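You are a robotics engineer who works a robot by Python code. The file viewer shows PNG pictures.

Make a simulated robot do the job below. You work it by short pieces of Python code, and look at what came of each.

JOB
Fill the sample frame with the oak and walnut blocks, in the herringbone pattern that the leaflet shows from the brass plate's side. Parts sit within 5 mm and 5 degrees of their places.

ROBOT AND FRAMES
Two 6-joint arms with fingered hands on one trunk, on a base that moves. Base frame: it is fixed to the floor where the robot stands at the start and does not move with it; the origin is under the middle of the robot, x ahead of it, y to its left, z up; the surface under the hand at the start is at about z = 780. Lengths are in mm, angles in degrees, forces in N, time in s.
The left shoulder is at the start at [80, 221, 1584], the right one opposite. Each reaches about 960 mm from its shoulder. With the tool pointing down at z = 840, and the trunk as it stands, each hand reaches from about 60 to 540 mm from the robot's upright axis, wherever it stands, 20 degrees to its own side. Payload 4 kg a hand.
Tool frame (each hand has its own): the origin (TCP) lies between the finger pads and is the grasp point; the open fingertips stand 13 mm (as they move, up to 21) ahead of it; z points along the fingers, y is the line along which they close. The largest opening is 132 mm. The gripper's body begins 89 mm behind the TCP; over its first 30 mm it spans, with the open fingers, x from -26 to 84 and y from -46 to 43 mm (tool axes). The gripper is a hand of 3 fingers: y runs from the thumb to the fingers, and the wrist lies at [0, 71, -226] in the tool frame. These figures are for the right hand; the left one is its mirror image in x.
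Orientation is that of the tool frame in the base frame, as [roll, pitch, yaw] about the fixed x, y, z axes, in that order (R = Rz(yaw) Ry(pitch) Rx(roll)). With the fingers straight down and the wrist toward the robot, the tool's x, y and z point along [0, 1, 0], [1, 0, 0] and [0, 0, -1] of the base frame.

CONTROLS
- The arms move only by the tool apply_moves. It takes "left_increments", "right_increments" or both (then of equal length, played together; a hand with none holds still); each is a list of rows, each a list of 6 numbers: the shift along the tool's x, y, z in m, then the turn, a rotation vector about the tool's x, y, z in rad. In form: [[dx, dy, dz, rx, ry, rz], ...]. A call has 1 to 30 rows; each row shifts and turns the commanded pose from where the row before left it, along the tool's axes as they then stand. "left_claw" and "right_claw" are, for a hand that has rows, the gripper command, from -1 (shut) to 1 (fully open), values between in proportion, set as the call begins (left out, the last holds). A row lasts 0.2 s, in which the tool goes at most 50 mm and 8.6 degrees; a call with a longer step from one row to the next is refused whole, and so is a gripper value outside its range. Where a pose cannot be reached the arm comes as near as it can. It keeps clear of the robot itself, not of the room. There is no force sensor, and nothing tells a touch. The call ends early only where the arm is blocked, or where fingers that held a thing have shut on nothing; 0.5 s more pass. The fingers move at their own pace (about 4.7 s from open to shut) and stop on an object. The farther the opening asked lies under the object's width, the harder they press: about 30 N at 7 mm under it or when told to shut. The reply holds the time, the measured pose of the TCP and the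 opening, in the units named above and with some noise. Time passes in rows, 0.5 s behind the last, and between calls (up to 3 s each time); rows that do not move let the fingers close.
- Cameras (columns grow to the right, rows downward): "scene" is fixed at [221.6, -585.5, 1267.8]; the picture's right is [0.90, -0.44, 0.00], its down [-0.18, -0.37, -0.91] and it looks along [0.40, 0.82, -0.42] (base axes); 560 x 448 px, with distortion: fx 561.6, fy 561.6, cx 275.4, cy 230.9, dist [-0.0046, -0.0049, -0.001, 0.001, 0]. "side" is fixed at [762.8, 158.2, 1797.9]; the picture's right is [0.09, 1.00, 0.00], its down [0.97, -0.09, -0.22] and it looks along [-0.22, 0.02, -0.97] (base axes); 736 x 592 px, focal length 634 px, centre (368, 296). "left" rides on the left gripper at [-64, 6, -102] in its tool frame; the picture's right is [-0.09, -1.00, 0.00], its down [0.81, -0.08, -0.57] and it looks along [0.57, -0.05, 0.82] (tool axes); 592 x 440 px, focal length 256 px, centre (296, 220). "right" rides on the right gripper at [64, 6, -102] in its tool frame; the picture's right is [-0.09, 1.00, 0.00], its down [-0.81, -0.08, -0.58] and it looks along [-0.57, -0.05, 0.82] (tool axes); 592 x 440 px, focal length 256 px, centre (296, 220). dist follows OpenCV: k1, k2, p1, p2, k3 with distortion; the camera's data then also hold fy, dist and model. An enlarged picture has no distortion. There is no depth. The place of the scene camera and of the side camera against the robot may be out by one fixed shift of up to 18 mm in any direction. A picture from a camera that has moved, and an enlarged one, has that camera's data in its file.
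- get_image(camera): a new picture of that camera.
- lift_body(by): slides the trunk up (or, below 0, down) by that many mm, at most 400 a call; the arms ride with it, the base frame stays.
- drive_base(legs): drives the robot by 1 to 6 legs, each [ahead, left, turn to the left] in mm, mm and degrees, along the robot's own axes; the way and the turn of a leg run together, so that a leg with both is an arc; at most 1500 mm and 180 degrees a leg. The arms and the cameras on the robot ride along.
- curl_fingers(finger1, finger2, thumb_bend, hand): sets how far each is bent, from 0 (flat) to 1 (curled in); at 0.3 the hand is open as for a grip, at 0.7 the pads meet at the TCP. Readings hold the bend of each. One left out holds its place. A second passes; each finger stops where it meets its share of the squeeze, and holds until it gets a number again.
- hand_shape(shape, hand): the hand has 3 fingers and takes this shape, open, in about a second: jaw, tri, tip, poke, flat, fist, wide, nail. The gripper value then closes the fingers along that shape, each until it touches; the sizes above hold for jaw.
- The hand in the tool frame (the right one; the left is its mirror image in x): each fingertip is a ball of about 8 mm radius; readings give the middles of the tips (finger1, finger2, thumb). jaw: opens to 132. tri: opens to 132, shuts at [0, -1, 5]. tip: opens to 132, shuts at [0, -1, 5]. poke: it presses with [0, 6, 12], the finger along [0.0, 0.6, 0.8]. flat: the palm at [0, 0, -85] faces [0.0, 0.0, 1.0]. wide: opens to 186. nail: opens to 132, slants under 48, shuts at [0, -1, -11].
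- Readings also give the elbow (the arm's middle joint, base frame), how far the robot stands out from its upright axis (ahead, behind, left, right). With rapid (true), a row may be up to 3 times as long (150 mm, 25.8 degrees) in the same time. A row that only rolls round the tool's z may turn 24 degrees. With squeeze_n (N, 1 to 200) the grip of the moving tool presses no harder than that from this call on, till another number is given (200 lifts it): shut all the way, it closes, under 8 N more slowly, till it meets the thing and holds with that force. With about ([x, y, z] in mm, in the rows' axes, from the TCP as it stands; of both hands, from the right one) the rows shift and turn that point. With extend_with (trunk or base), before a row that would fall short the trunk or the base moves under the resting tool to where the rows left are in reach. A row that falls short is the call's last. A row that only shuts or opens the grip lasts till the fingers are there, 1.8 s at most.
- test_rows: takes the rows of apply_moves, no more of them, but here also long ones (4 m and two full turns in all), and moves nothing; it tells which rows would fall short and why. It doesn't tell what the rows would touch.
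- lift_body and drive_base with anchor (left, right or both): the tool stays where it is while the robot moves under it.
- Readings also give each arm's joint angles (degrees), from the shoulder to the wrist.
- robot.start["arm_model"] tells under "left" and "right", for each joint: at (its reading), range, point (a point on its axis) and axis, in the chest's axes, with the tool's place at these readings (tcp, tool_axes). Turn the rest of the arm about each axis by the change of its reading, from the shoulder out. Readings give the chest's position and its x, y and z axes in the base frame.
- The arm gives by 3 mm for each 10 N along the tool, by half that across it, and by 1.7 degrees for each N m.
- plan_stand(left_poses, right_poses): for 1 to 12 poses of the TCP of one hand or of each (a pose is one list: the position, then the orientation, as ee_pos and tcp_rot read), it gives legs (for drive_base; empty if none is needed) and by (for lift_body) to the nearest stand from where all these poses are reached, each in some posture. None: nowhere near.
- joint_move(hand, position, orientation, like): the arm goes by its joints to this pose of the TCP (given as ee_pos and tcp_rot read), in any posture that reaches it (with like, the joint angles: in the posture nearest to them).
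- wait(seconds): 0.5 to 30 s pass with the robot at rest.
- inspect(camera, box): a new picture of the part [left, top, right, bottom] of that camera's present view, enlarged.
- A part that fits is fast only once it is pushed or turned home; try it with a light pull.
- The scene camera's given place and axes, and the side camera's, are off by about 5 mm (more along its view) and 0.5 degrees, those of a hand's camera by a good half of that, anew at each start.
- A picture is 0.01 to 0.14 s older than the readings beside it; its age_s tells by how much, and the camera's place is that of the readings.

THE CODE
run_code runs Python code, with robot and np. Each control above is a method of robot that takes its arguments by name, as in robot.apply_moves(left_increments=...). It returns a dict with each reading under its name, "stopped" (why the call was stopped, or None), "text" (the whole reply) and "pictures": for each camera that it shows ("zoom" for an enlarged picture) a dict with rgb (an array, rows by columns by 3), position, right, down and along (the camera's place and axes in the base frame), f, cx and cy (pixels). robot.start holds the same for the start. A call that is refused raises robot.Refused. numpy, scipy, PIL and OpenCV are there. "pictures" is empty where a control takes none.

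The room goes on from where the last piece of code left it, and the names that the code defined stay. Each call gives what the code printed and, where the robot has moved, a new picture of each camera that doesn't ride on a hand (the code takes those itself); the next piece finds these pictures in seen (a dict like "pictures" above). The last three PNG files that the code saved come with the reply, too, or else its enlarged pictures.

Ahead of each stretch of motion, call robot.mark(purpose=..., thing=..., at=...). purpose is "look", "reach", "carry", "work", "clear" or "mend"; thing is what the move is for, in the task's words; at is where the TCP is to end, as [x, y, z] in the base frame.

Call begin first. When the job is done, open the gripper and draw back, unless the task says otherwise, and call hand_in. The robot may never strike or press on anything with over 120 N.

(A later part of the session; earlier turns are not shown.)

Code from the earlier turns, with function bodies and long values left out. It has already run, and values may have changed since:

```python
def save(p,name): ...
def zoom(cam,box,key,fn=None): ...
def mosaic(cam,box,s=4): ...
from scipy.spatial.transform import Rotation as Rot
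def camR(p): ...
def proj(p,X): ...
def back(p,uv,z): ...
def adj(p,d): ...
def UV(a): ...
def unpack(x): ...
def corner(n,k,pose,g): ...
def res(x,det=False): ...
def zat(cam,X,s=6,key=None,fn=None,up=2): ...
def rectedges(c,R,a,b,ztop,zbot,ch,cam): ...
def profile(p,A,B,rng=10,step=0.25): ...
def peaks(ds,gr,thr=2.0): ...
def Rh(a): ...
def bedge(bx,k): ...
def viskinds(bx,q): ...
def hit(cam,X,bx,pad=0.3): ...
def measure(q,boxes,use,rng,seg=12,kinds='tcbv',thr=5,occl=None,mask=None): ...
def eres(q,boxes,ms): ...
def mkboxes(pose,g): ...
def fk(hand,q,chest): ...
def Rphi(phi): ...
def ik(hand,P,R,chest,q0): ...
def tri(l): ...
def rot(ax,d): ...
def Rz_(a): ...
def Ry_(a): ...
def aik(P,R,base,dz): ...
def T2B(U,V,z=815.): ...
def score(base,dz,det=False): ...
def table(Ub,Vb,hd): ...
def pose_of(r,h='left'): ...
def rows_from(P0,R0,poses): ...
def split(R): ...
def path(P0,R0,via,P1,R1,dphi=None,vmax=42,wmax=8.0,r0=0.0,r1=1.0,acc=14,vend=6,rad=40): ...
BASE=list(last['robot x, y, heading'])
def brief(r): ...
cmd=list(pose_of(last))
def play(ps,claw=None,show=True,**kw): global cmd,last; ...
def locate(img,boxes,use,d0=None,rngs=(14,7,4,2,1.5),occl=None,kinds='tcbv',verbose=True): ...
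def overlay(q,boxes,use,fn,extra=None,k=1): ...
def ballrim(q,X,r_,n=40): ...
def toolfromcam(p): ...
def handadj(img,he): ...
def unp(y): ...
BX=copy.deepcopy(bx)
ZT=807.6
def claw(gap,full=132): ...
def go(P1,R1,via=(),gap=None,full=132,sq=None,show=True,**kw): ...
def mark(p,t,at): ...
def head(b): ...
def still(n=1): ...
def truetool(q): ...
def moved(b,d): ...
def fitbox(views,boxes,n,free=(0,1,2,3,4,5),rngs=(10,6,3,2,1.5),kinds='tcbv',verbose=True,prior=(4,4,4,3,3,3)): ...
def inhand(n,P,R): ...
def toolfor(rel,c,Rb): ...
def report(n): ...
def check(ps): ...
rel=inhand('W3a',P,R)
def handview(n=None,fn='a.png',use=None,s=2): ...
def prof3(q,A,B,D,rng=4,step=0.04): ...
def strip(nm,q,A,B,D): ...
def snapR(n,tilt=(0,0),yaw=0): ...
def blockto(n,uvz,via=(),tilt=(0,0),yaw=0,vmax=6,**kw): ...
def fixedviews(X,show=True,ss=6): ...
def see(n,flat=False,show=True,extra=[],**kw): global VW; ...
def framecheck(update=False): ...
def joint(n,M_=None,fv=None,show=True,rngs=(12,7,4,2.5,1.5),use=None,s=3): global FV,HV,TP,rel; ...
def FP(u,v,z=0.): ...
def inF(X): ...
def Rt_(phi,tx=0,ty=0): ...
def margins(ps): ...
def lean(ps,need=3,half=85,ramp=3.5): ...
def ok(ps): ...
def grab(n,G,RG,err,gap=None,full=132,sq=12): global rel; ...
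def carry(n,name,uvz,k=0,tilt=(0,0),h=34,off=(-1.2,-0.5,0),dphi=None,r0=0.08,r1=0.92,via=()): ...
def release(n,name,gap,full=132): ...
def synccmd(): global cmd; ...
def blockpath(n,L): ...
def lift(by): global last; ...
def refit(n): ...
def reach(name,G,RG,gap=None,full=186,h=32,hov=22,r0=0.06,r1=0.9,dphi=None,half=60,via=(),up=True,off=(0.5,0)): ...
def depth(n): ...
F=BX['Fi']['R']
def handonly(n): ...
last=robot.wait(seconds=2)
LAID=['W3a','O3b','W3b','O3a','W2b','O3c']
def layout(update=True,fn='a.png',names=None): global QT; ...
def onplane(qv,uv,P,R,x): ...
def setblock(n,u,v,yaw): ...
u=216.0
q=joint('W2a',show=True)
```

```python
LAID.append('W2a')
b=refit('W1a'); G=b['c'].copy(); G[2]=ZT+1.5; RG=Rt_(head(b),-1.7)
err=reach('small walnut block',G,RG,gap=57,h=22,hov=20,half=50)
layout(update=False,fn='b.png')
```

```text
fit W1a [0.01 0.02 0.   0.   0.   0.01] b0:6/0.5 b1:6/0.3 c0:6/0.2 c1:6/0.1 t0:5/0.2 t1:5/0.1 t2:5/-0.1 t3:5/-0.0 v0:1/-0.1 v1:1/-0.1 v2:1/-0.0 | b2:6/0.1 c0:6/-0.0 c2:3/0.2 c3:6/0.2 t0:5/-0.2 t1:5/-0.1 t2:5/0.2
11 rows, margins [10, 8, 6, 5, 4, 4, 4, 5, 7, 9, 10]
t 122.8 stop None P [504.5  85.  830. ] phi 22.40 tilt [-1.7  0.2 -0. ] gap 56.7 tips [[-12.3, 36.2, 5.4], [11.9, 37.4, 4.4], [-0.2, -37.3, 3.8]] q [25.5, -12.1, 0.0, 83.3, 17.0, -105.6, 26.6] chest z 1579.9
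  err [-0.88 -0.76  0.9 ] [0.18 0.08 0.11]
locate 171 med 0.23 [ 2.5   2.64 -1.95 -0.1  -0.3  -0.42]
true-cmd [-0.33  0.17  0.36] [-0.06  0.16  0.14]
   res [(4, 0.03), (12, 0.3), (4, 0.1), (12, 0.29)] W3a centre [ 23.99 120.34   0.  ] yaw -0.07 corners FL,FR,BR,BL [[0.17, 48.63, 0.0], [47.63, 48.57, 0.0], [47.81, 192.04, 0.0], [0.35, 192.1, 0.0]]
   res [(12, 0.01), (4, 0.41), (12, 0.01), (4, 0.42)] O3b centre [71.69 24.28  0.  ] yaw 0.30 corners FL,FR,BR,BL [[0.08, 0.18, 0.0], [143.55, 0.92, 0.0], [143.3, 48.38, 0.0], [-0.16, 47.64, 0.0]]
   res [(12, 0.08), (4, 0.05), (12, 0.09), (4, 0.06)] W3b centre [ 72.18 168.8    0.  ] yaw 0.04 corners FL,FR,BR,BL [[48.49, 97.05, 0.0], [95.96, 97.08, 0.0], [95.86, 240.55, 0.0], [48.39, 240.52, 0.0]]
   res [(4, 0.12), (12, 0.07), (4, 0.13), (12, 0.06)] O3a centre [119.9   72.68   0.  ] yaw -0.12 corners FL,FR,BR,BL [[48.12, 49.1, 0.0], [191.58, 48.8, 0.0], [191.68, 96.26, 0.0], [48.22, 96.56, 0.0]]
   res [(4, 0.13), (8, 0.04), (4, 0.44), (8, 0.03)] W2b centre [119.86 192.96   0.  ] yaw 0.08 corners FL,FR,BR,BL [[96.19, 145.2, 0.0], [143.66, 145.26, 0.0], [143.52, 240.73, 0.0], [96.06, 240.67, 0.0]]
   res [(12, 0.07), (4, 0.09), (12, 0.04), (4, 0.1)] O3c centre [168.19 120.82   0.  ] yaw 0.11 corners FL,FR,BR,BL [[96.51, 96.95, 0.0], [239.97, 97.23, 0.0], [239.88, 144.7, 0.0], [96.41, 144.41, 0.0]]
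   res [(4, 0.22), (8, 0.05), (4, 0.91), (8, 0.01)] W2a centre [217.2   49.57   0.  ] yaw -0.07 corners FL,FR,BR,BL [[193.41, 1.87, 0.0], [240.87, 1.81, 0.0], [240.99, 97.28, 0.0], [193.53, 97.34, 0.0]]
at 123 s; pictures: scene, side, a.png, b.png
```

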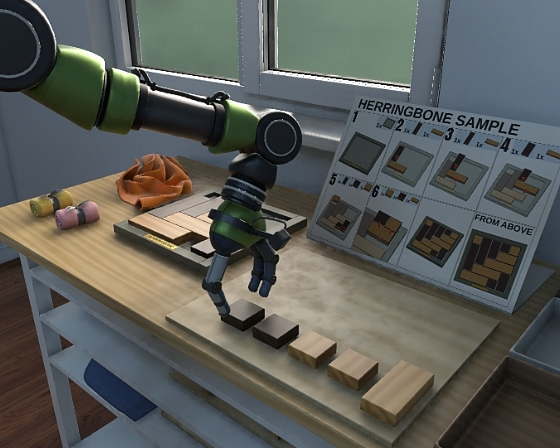

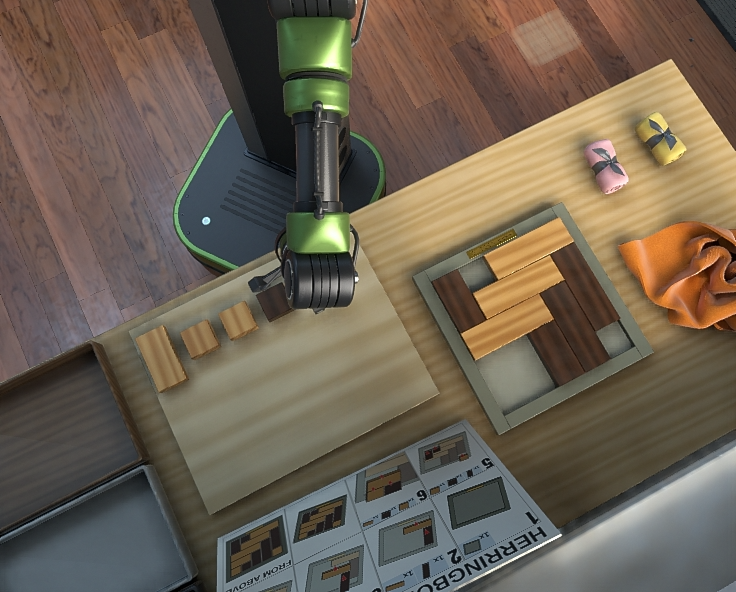

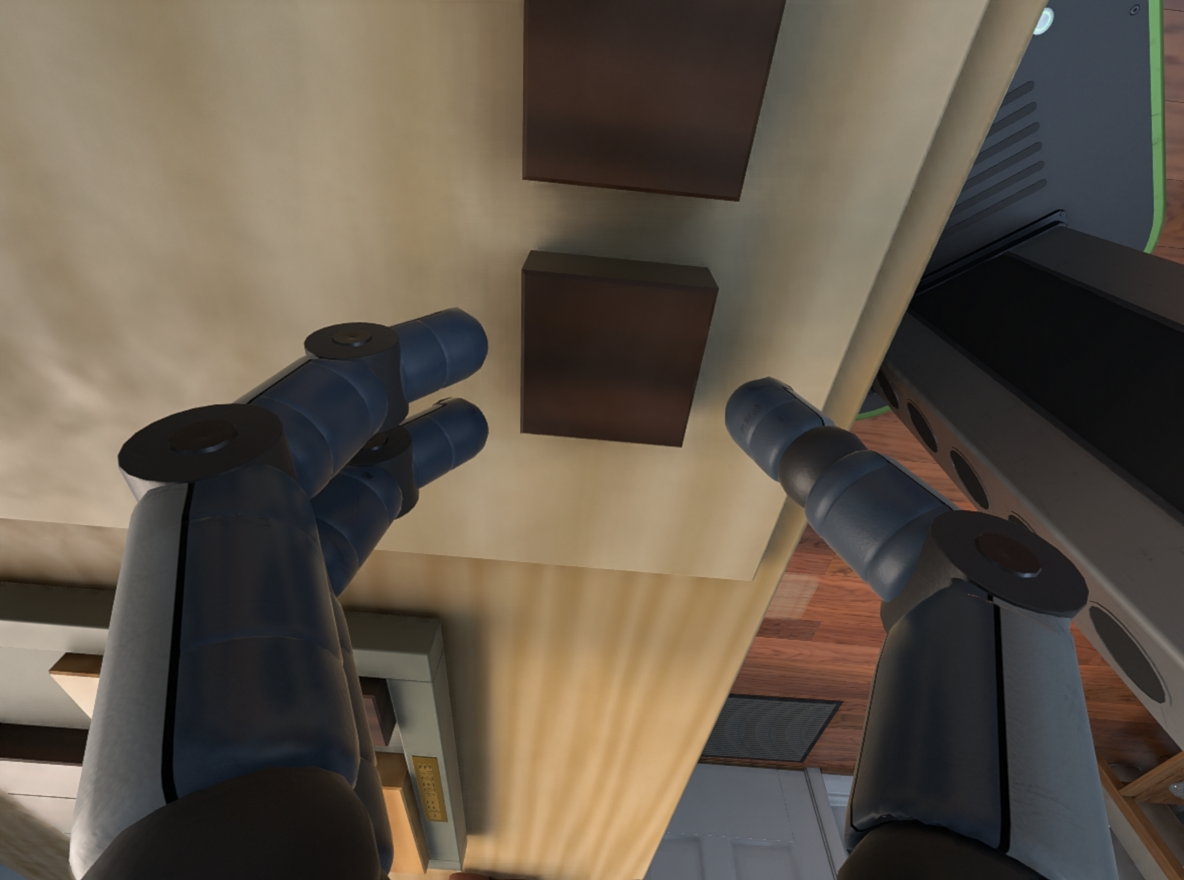

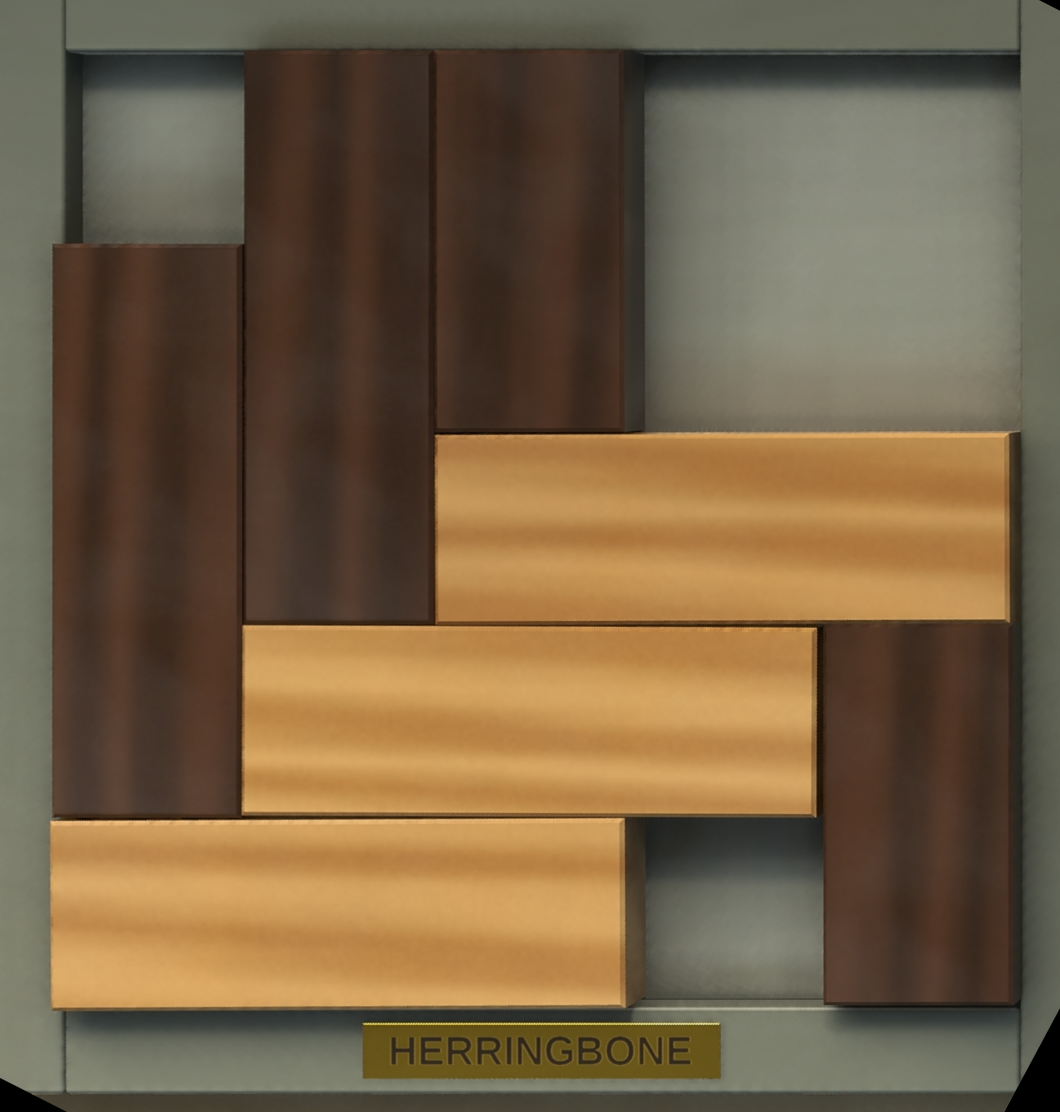

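```python
setblock('O3a',119.92,72.68,-0.12); setblock('O3c',168.2,120.82,0.11); setblock('W2a',217.18,49.34,-0.07); setblock('W3b',72.18,168.85,0.04); setblock('W2b',119.86,192.9,0.08)
q=grab('W1a',G,RG,err,gap=54,full=186,sq=9)
dep=depth('W1a'); print('top at tool z',rel[0][2]-18.12)
assert 42<last['left_finger_gap']<50 and rel[0][2]-18.12<2.2
q=carry('W1a','small walnut block',(168.4,24.7,23),tilt=(4,0),off=(-1.1,0.7,0),h=30)
```

```text
t 125.4 stop None P [504.3  84.4 808.8] phi 22.40 tilt [-1.7  0.2 -0. ] gap 44.3 tips [[-12.0, 28.8, 5.4], [12.0, 29.4, 4.8], [-0.1, -30.1, 3.5]] q [25.5, -10.7, 0.0, 78.2, 16.8, -102.1, 25.5] chest z 1579.9
  err [-0.91 -1.19  0.06] [0.18 0.08 0.11]
cam dev [-0.28 -0.14  1.24 -0.07  0.04  0.04] slip [ 0.36  0.03  0.56 -0.09  0.36 -0.17] env 175 0.41
   b1:6/0.2 c0:5/0.2 c1:2/-0.2 c2:4/0.1 c3:6/0.3 t0:4/-0.2 t1:1/-0.0 t2:5/-0.0 v1:1/-0.1 v2:1/0.0 | b0:4/0.4 b1:6/0.1 c0:2/0.0 c1:6/-0.0 t0:4/0.0 t1:4/-0.0 t2:5/0.0 t3:4/-0.1 v1:1/-0.0 v2:1/0.1 | b2:1/0.6 c2:2/1.0 c3:1/1.0 t1:1/0.2 t3:3/0.7
   true-cmd (uvz) [-0.47 -0.2   0.25] [-0.24  0.05  0.09]
W1a centre [412.95 -84.27  -2.36] yaw 0.32 corners FL,FR,BR,BL [[389.35, -108.13, -2.06], [436.81, -107.87, -2.15], [436.54, -60.4, -2.65], [389.08, -60.67, -2.56]]
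   tips (uvz) [[424.6, -55.5, 12.0], [400.6, -55.1, 12.7], [413.2, -114.5, 12.4]]
tip depth [3.4  2.8  3.64]
top at tool z 0.9471168940614803
12 rows, margins [12, 10, 7, 6, 5, 5, 6, 7, 8, 9, 10, 10]
t 128.3 stop None P [513.5 352.7 835.3] phi 21.92 tilt [-5.7 -0.4  0. ] gap 44.2 tips [[-12.0, 28.8, 5.4], [12.0, 29.4, 4.8], [-0.1, -30.1, 3.5]] q [72.8, 0.0, 0.0, 72.9, -11.5, -105.0, -20.6] chest z 1580.5
  err [0.38 1.03 1.04] [-0.45  0.22 -0.16]
cam dev [ 0.28  0.37  0.17 -0.08 -0.13 -0.01] slip [ 0.04 -0.1   0.28  0.04 -0.01 -0.03] env 257 0.23
   b1:6/0.6 c0:5/0.3 c1:6/-0.0 c2:4/0.7 c3:6/0.8 t0:3/0.1 t2:5/0.6 v1:1/-0.4 v2:1/0.9 | b0:6/0.7 b1:6/0.6 c0:1/0.2 c1:6/-0.0 t0:3/0.2 t1:4/-0.1 t2:5/-0.2 t3:5/0.1 v2:1/-0.1 | b1:6/0.1 b2:4/-0.5 c0:2/-0.4 c1:6/-0.2 c2:2/0.2 t0:2/0.0 t2:3/0.3
   true-cmd (uvz) [-1.43  0.46 -0.4 ] [-0.32 -0.33 -0.1 ]
W1a centre [168.29  24.36  22.87] yaw -0.11 corners FL,FR,BR,BL [[144.52, 0.73, 21.22], [191.98, 0.62, 21.46], [192.07, 47.99, 24.53], [144.6, 48.09, 24.29]]
   tips (uvz) [[179.9, 51.9, 39.2], [155.9, 52.4, 39.7], [168.1, -6.9, 35.1]]
at 128 s; pictures: scene, side, b.png, c.png, a.png
```

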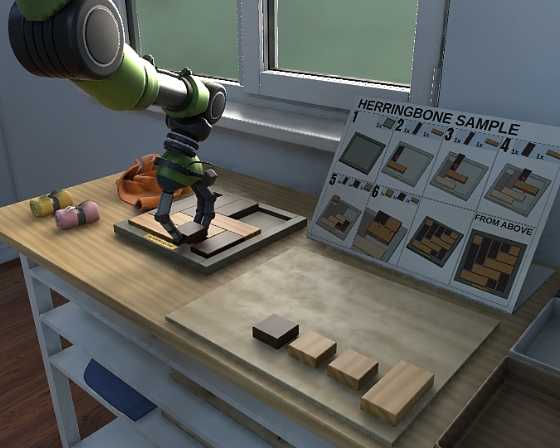

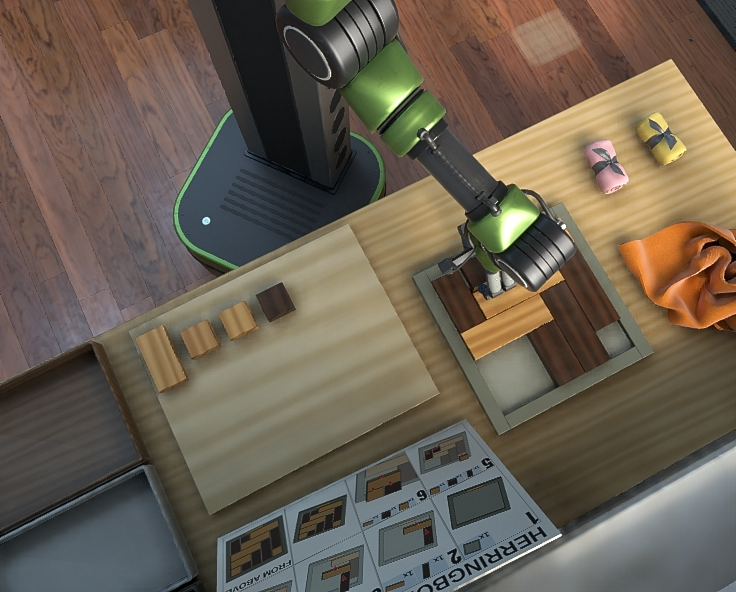

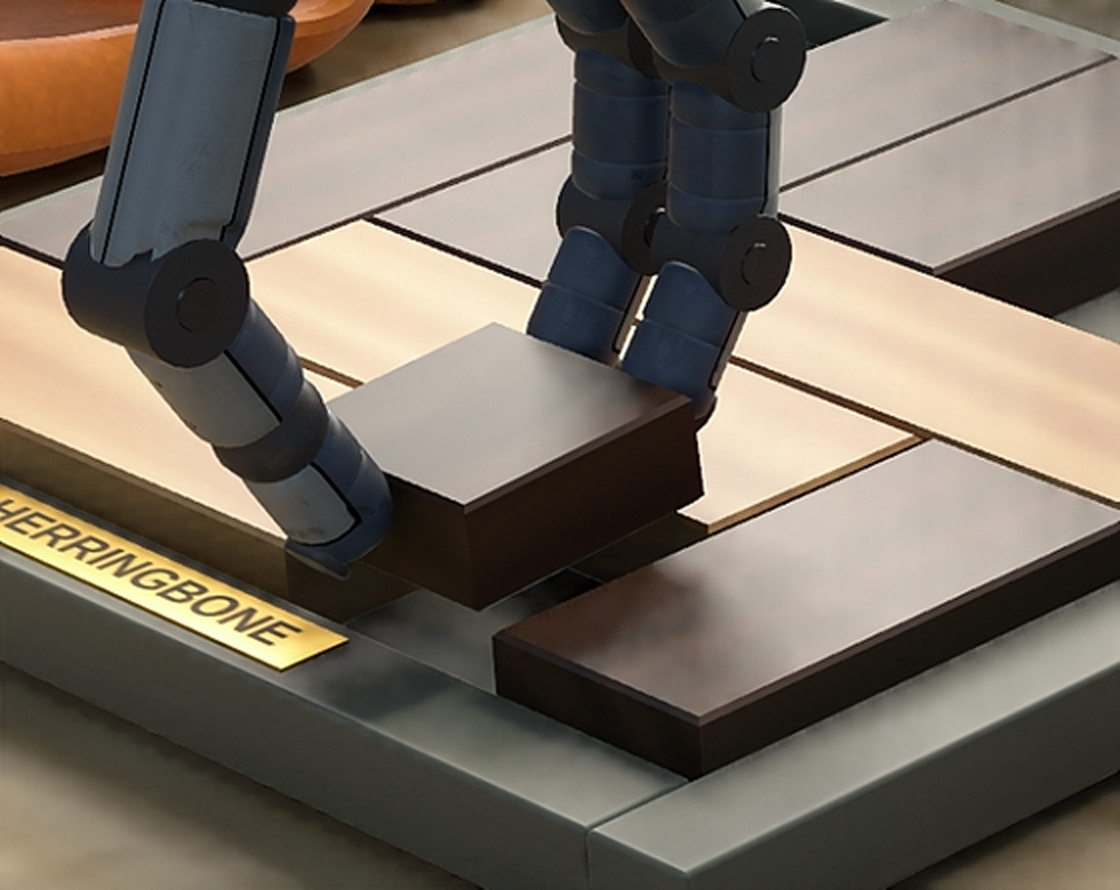

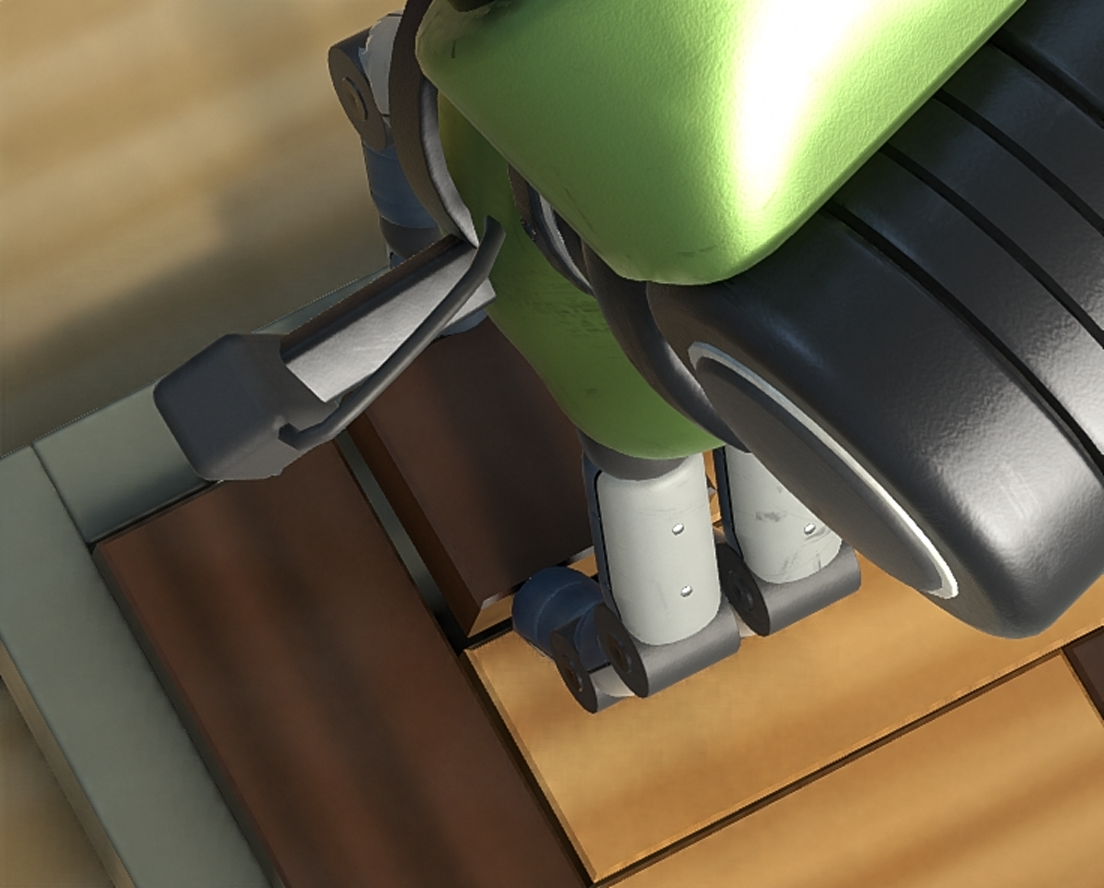

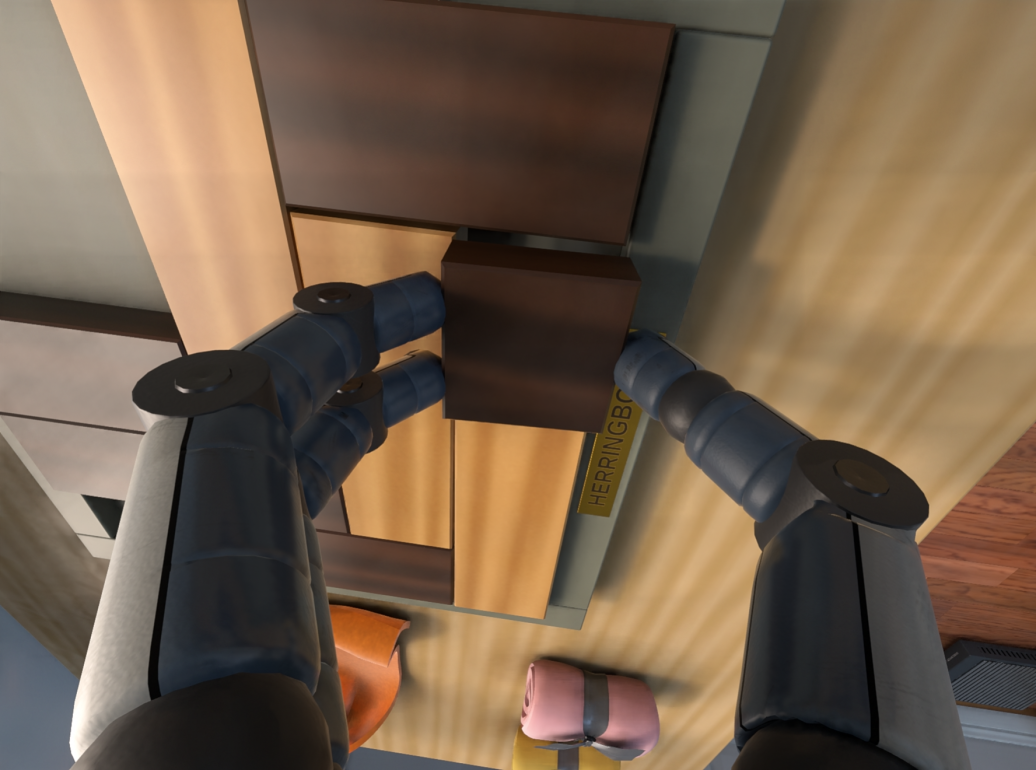

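```python
blockpath('W1a',[(168.3,24.5,21,4.5,0,0),(168.3,24.55,17.5,5.3,0,0),(168.3,24.6,13.5,6,0,0),(168.3,24.6,11.5,6,0,0),(168.3,24.6,10.6,6,0,0)])
q=joint('W1a',show=False)
c=inF(BX['W1a']['c'])
if abs(c[0]-168.65)<0.85 and 23.9<c[1]<25.3 and c[2]<11.2:
    release('W1a','small walnut block',55,186)
    see('W1a',flat=True)
```

```text
t 129.8 stop None P [513.2 351.7 821.3] phi 22.40 tilt [-8.2  0.  -0. ] gap 44.2 tips [[-12.0, 28.8, 5.4], [12.0, 29.4, 4.8], [-0.1, -30.1, 3.5]] q [73.1, -0.9, 0.0, 71.9, -10.8, -100.8, -19.8] chest z 1580.5
  err [ 0.52  0.32 -0.58] [-0.26  0.07  0.21]
cam dev [ 0.27 -0.16 -0.73  0.02  0.01  0.11] slip [ 0.02 -0.1   0.02 -0.16  0.02  0.  ] env 268 0.24
   c0:4/-0.0 c1:6/0.2 c2:4/0.2 c3:6/0.4 t0:4/0.1 t1:1/0.5 t2:5/0.6 | b0:4/-0.4 c0:2/0.2 c1:6/-0.0 t0:3/0.3 t1:5/0.0 t2:5/-0.4 t3:5/-0.3 | c0:3/0.5 c1:6/-0.1 c2:4/-0.3 t0:2/0.1 t1:3/0.1 t2:3/0.2
   true-cmd (uvz) [-1.13  0.4  -0.41] [-0.16 -0.24  0.22]
W1a centre [168.67  24.55  10.59] yaw 0.33 corners FL,FR,BR,BL [[145.07, 0.82, 8.06], [192.54, 1.09, 8.1], [192.27, 48.29, 13.12], [144.8, 48.02, 13.08]]
   tips (uvz) [[180.1, 51.5, 28.0], [156.1, 51.8, 28.6], [168.7, -7.2, 21.4]]
gap 53.0 [[-11.5, 34.9, 4.6], [12.6, 35.1, 5.2], [-0.4, -35.3, 3.8]]
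fit W1a [ 0.59  0.37  0.    0.    0.   -0.05] b0:3/0.1 c0:5/0.1 c1:6/-0.3 t0:4/0.1 t1:5/0.7 t2:4/-0.1 t3:5/-0.7 v1:1/0.6 | c0:4/1.0 c1:6/-0.1 c2:3/0.4 t1:5/0.0 t2:2/0.9
W1a centre [168.55  25.24   0.  ] yaw 0.28 corners FL,FR,BR,BL [[144.93, 1.39, 0.0], [192.4, 1.62, 0.0], [192.17, 49.08, 0.0], [144.7, 48.85, 0.0]]
at 131 s; pictures: scene, side, a.png, b.png, c.png
```

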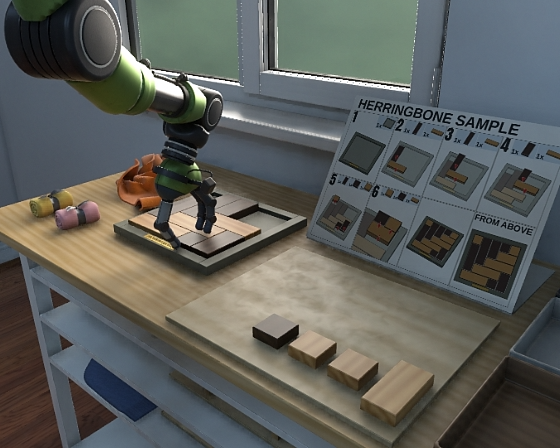

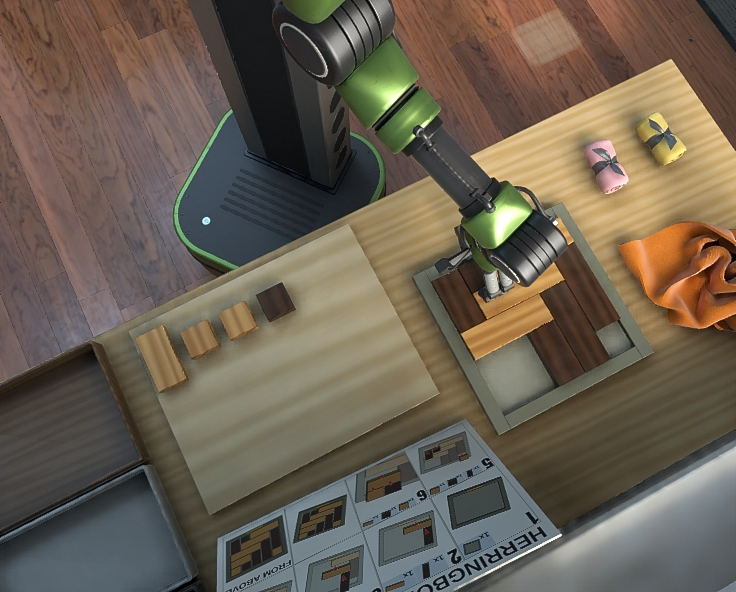

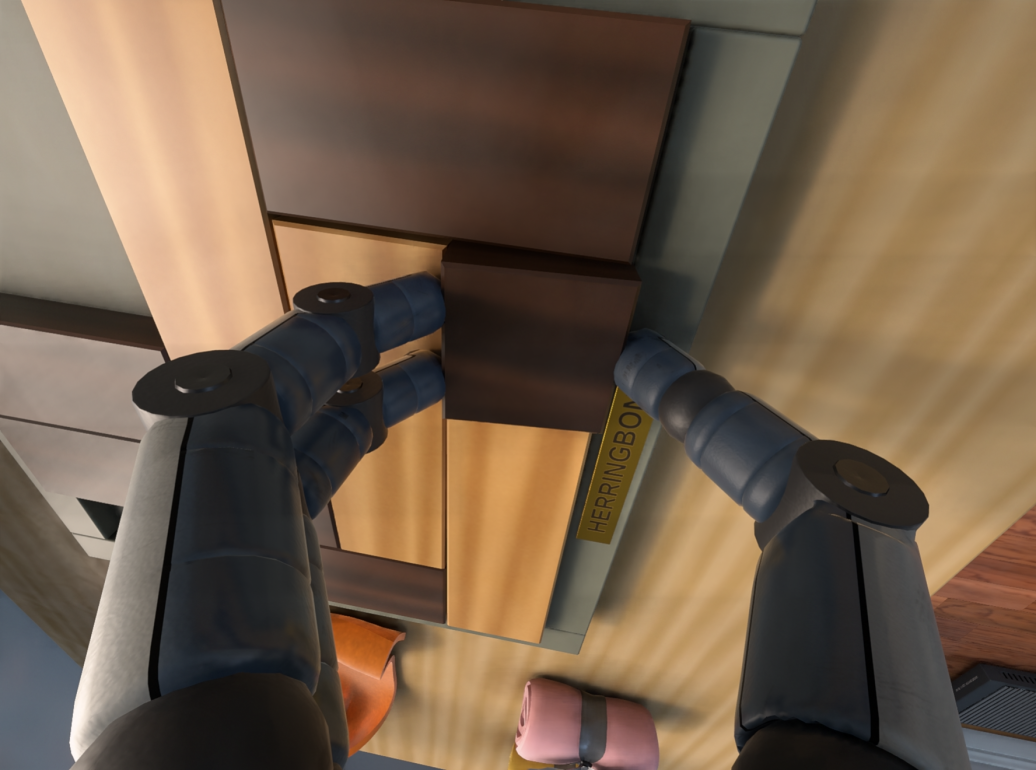

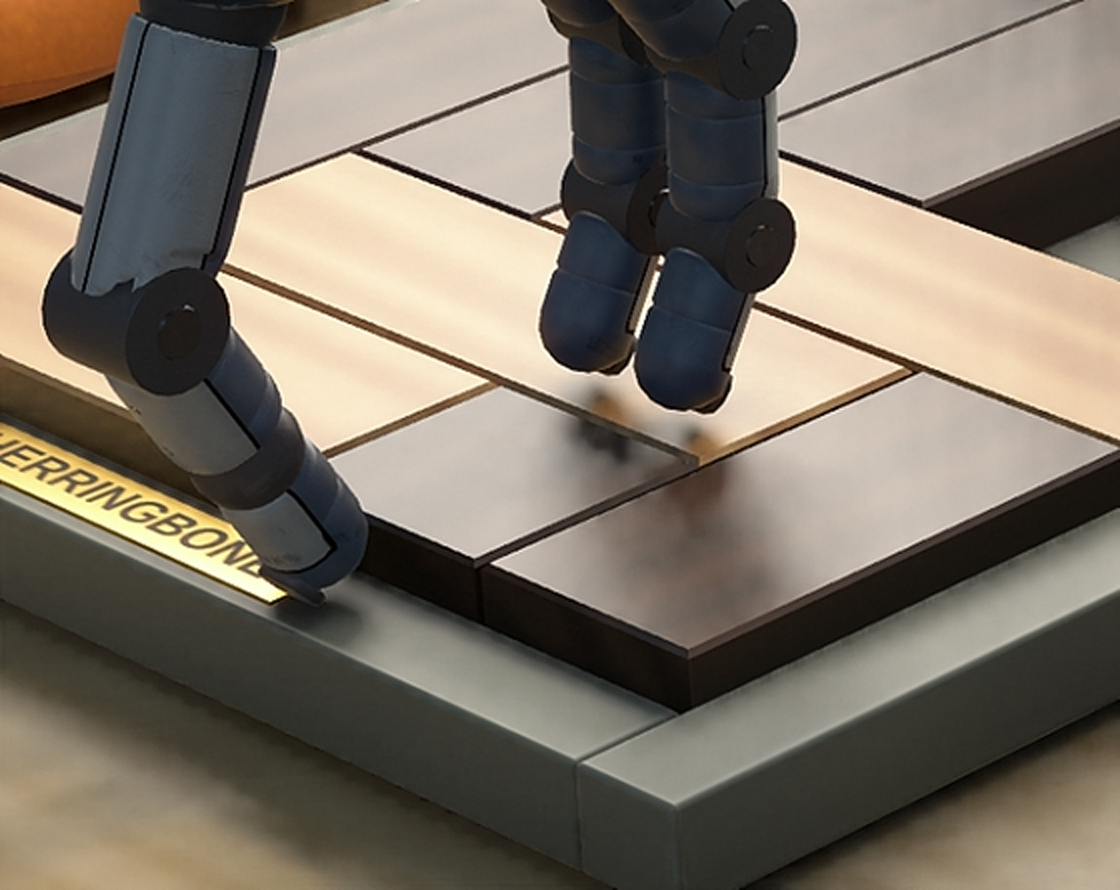

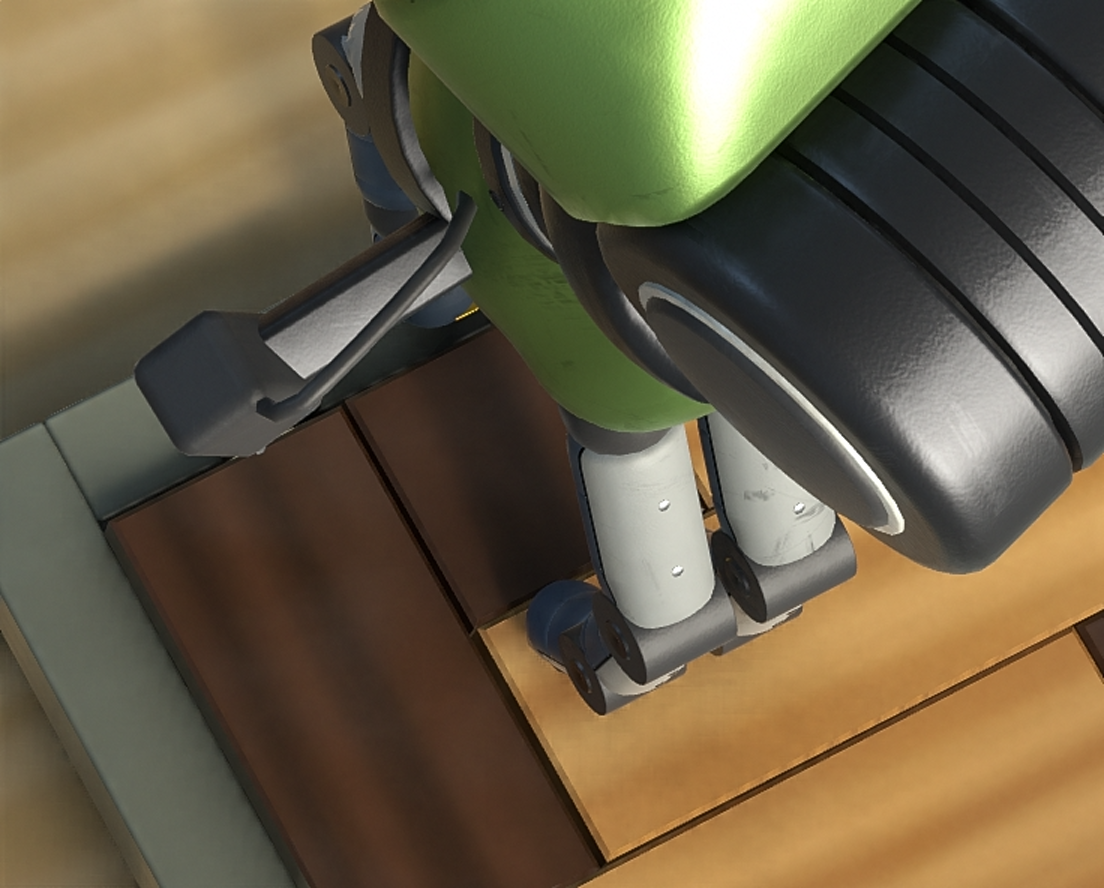

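```python
LAID.append('W1a')
b=refit('O1a'); G=b['c'].copy(); G[2]=ZT+1.5; RG=Rt_(head(b),-1.7)
err=reach('small oak block',G,RG,gap=56,h=22,hov=20,half=50)
q=grab('O1a',G,RG,err,full=186,sq=9)
dep=depth('O1a'); print('top at tool z',rel[0][2]-18.12)
assert 42<last['left_finger_gap']<50 and rel[0][2]-18.12<2.2
Pt,Rt=toolfor(rel,FP(24.3,216.5,23),F@Rot.from_rotvec(np.radians([0,-4.5,0])).as_matrix()@Rz_(-90)); Pt=Pt-F@[-1.3,0.8,-0.3]
E_=Pt+[0,0,62]; mid=cmd[0]*0.5+Pt*0.5; mid[2]=865
print([aik(Pt+[0,0,z],Rt,BASE,-65) for z in(0,-13)])
ps=ok(path(cmd[0],cmd[1],[cmd[0]+[0,0,36],mid],E_,Rt,rad=18,acc=9,vend=4,r0=0.07,r1=0.95))
mark('carry','small oak block',Pt-[0,0,12]); play(ps); lift(-62)
q=joint('O1a')
```

```text
fit O1a [-0.01 -0.    0.    0.    0.    0.01] b0:6/0.3 b1:6/-0.7 c0:6/-0.1 c1:6/0.1 c3:6/0.4 t0:5/0.0 t1:5/0.2 t2:5/0.1 v0:1/0.1 v1:1/0.1 v2:1/0.2 | b2:6/-0.0 b3:6/-0.1 c0:6/-0.2 c1:6/-0.0 c2:6/-0.0 c3:6/0.0 t0:5/-0.0 t1:5/0.0 t2:5/-0.6 t3:5/0.1
15 rows, margins [14, 11, 10, 8, 7, 6, 6, 6, 7, 8, 10, 12, 14, 16, 17]
t 134.3 stop None P [556.5 -35.2 830.7] phi 22.40 tilt [-1.6  0.   0. ] gap 55.4 tips [[-11.5, 34.9, 4.6], [12.6, 35.6, 5.0], [-0.3, -36.1, 4.1]] q [5.9, 0.0, 0.0, 71.3, 27.1, -98.6, 44.1] chest z 1578.4
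  err [0.55 2.35 1.6 ] [-0.04  0.09  0.14]
locate 151 med 0.27 [ 1.19  3.5  -3.61  0.09 -0.3  -0.45]
true-cmd [0.14 1.43 0.48] [-0.13  0.05  0.11]
t 137.1 stop None P [555.3 -38.4 810.2] phi 22.30 tilt [-1.6  0.   0. ] gap 44.1 tips [[-12.5, 28.6, 5.4], [11.6, 29.1, 5.0], [0.2, -31.0, 4.2]] q [5.6, 1.8, 0.0, 65.5, 27.1, -94.9, 42.4] chest z 1578.4
  err [-0.01  0.58  1.58] [-0.04  0.09  0.04]
cam dev [ 0.75  0.66 -0.09 -0.04  0.05 -0.07] slip [-0.4   0.8   0.39  0.27 -0.36 -0.13] env 137 0.38
   b1:3/-0.1 c0:5/0.1 c1:6/-0.1 c2:4/0.4 c3:6/-0.0 t0:4/-0.0 t1:4/0.0 t2:5/-0.0 v1:1/-0.1 v2:1/0.0 | b0:4/0.1 b1:6/0.4 c0:2/-0.1 c1:6/-0.1 c3:4/0.1 t0:3/-0.1 t1:4/0.1 t2:5/0.1 v0:1/-0.0 v1:1/-0.1 v2:1/-0.2 | b2:1/-0.7 b3:2/-0.1 c2:2/-0.2 t2:1/1.1
   true-cmd (uvz) [-0.57  0.47  0.29] [-0.15 -0.07  0.1 ]
O1a centre [546.16 -83.94  -2.61] yaw 0.34 corners FL,FR,BR,BL [[522.57, -107.81, -2.71], [570.03, -107.53, -2.75], [569.75, -60.06, -2.5], [522.29, -60.34, -2.47]]
   tips (uvz) [[559.3, -55.0, 12.0], [535.2, -54.7, 12.4], [547.1, -114.7, 11.6]]
tip depth [3.61 3.25 3.75]
top at tool z 1.11258804770603
[(array([  76.94,   28.19,    0.  ,   43.8 ,  -35.88,  -61.45, -100.1 ]), np.float64(9.851166497455104)), (array([ 76.94,  29.97,   0.  ,  38.36, -37.14, -58.51, -97.59]), np.float64(7.130846586404903))]
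20 rows, margins [19, 17, 13, 10, 6, 3, 1, 2, 4, 8, 13, 19, 24, 23, 21, 18, 15, 13, 11, 10]
t 141.6 stop None P [637.8 558.2 895.9] phi -67.99 tilt [-5.7 -0.3  0. ] gap 43.5 tips [[-12.5, 28.6, 5.4], [11.6, 29.1, 5.0], [0.2, -31.0, 4.2]] q [76.9, 27.8, 0.0, 45.3, -35.2, -62.4, -100.8] chest z 1579.6
  err [ 0.01  0.09 -0.88] [-0.01  0.19 -0.02]
cam dev [ 1.04  1.59 -0.07 -0.05 -0.07 -0.04] slip [-0.3  -0.07 -0.09 -0.22  1.03 -0.07] env 70 0.18
   b1:6/-0.1 c0:6/0.0 c1:6/-0.1 c2:4/0.0 c3:6/-0.0 t0:4/-0.1 t1:5/0.1 t2:5/0.2 v1:1/-0.1 v2:1/-0.0 | b1:6/-0.8 b2:6/-1.0 c1:6/0.2 c2:2/0.2 t0:5/0.2 t1:5/0.2 t2:2/0.1 t3:3/-0.1 v1:1/-0.4 v2:1/-0.4 v3:1/-0.8 | b2:2/-0.2 c2:3/-0.6 c3:2/0.2 t1:3/-0.1 t2:1/-0.4 t3:2/0.2
   true-cmd (uvz) [-1.2   1.67 -0.53] [0.03 0.09 0.21]
O1a centre [ 24.32 217.08  22.68] yaw 0.21 corners FL,FR,BR,BL [[0.71, 193.26, 21.35], [48.04, 193.44, 24.84], [47.93, 240.9, 24.01], [0.59, 240.72, 20.51]]
   tips (uvz) [[52.2, 204.2, 39.4], [52.5, 228.3, 39.9], [-7.3, 216.5, 34.7]]
at 143 s; pictures: scene, side, b.png, c.png, a.png
```

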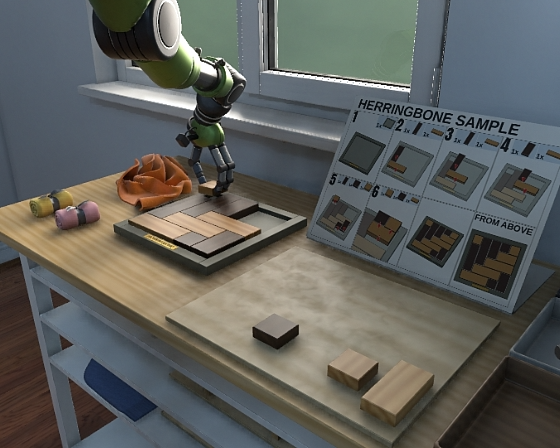

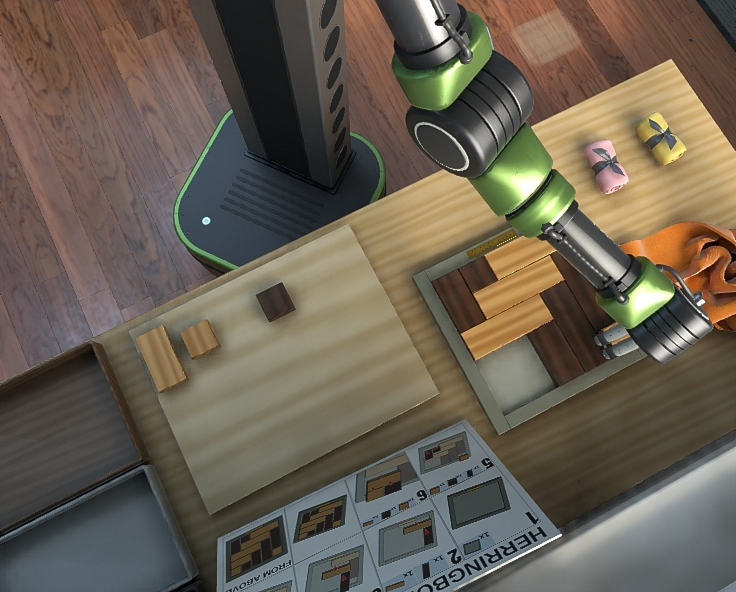

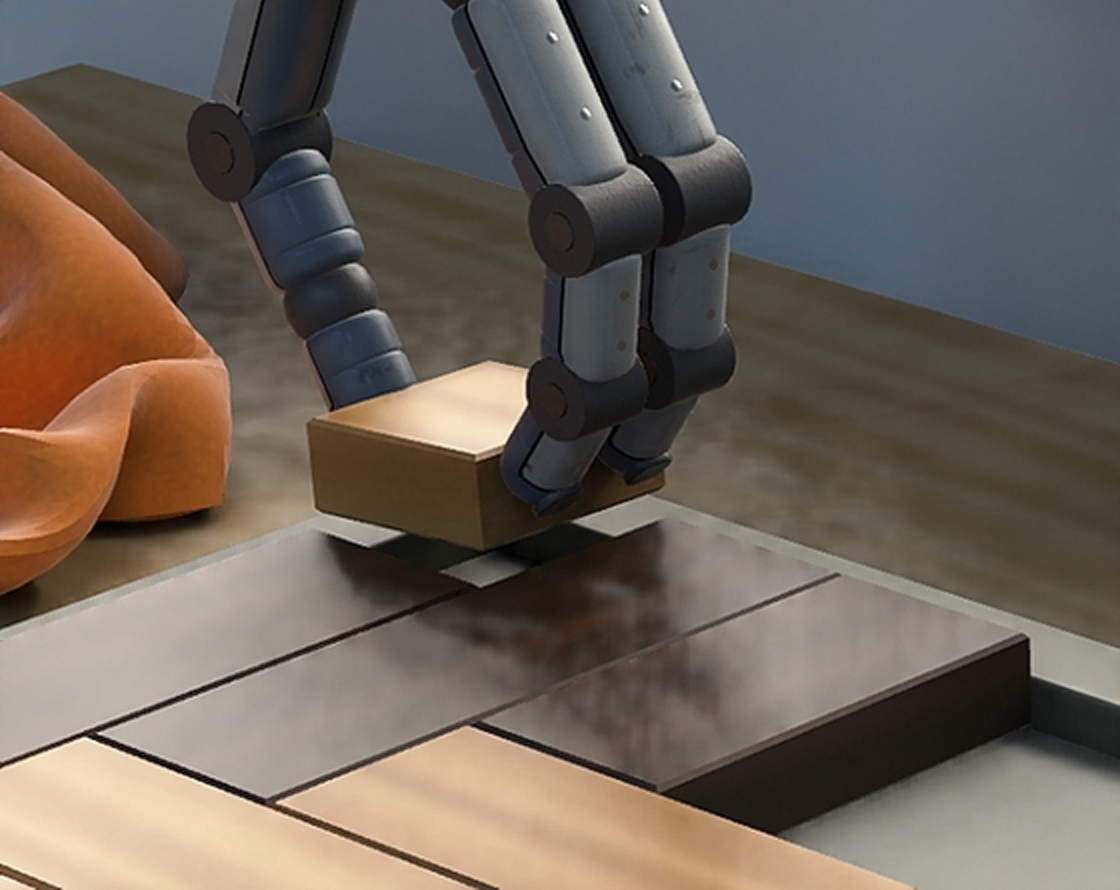

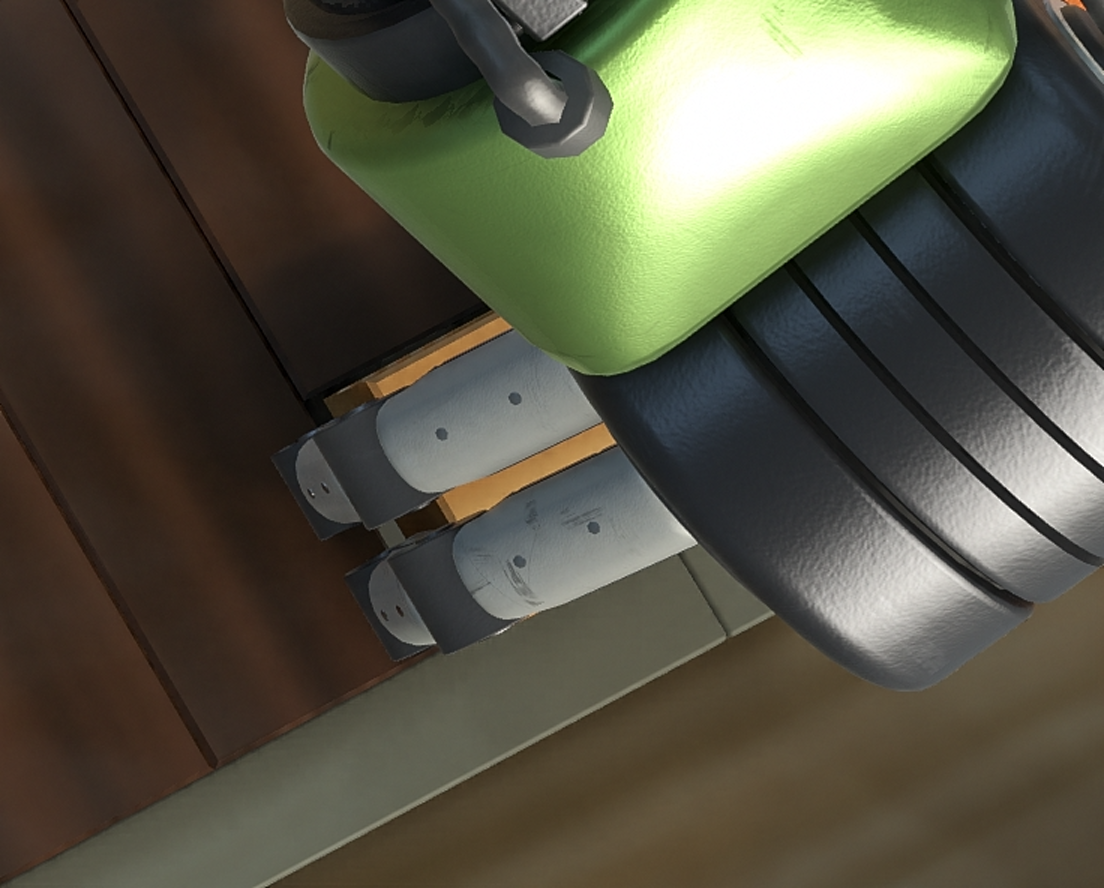

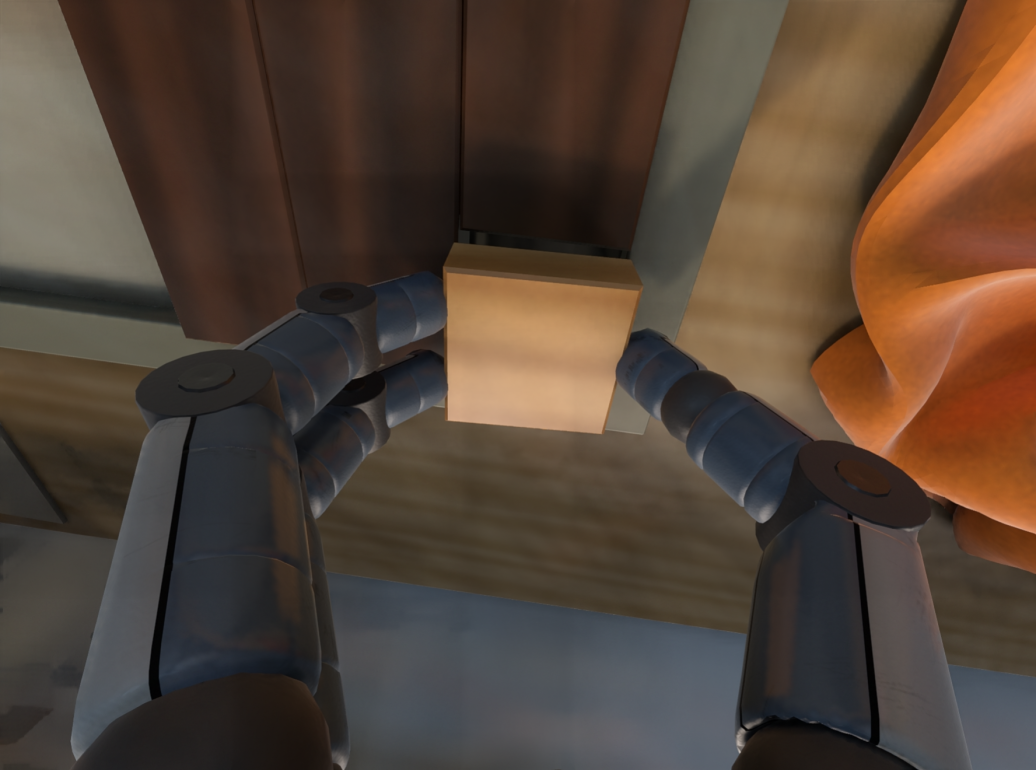

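```python
nf=onplane(FV[0],(538/2,515/2),TP[0],TP[1],-16.5); print('finger nail',nf,inF(TP[0]+TP[1]@nf))
NAILS=np.array([[-12,nf[1],nf[2]],[12,nf[1],nf[2]],[0,-33,14.0]])
blockpath('O1a',[(24.25,216.6,21,-0.6,-4.6,0),(24.25,216.5,18,-0.6,-5.2,0),(24.3,216.5,15,-0.6,-5.8,0),(24.45,216.5,13.3,-0.6,-5.8,0)])
q=joint('O1a',show=False); print('nails',inF(TP[0]+NAILS@TP[1].T))
```

```text
finger nail [-16.5   31.96  13.38] [ 56.32 200.2   31.84]
t 144.4 stop None P [638.  559.2 823.9] phi -67.80 tilt [-7.4  0.  -0. ] gap 43.5 tips [[-12.5, 28.6, 5.4], [11.6, 29.1, 5.0], [0.2, -31.0, 4.2]] q [77.7, 29.4, 0.0, 41.0, -34.0, -60.0, -100.6] chest z 1517.8
  err [ 1.04  0.98 -1.48] [-0.16  0.24  0.33]
cam dev [ 1.57  0.26 -0.05  0.07 -0.06  0.01] slip [-0.03  0.01 -0.02  0.06  0.08  0.02] env 68 0.19
   c0:6/0.1 c1:6/-0.0 c2:4/-0.0 c3:6/-0.1 t0:4/-0.1 t1:5/0.1 t2:5/0.1 v2:1/-0.1 | c1:6/-0.0 c2:1/-0.1 t0:5/0.1 t1:5/0.0 t2:2/0.5 t3:1/0.0 v2:1/-0.4 v3:1/-0.6 | c2:4/-0.3 c3:2/0.4 t1:5/-0.7 t2:1/-0.1 t3:2/-0.7
   true-cmd (uvz) [-1.7   2.07 -0.87] [-0.24 -0.1   0.33]
O1a centre [ 23.97 216.78  12.96] yaw 0.20 corners FL,FR,BR,BL [[0.41, 192.97, 10.9], [47.62, 193.13, 15.78], [47.54, 240.59, 15.02], [0.32, 240.43, 10.14]]
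   tips (uvz) [[51.3, 203.9, 30.6], [51.6, 228.0, 31.0], [-8.0, 216.2, 24.0]]
nails [[ 55.67 204.38  23.09]
 [ 55.54 228.38  23.11]
 [ -8.72 216.04  14.07]]
at 144 s; pictures: scene, side, a.png
```

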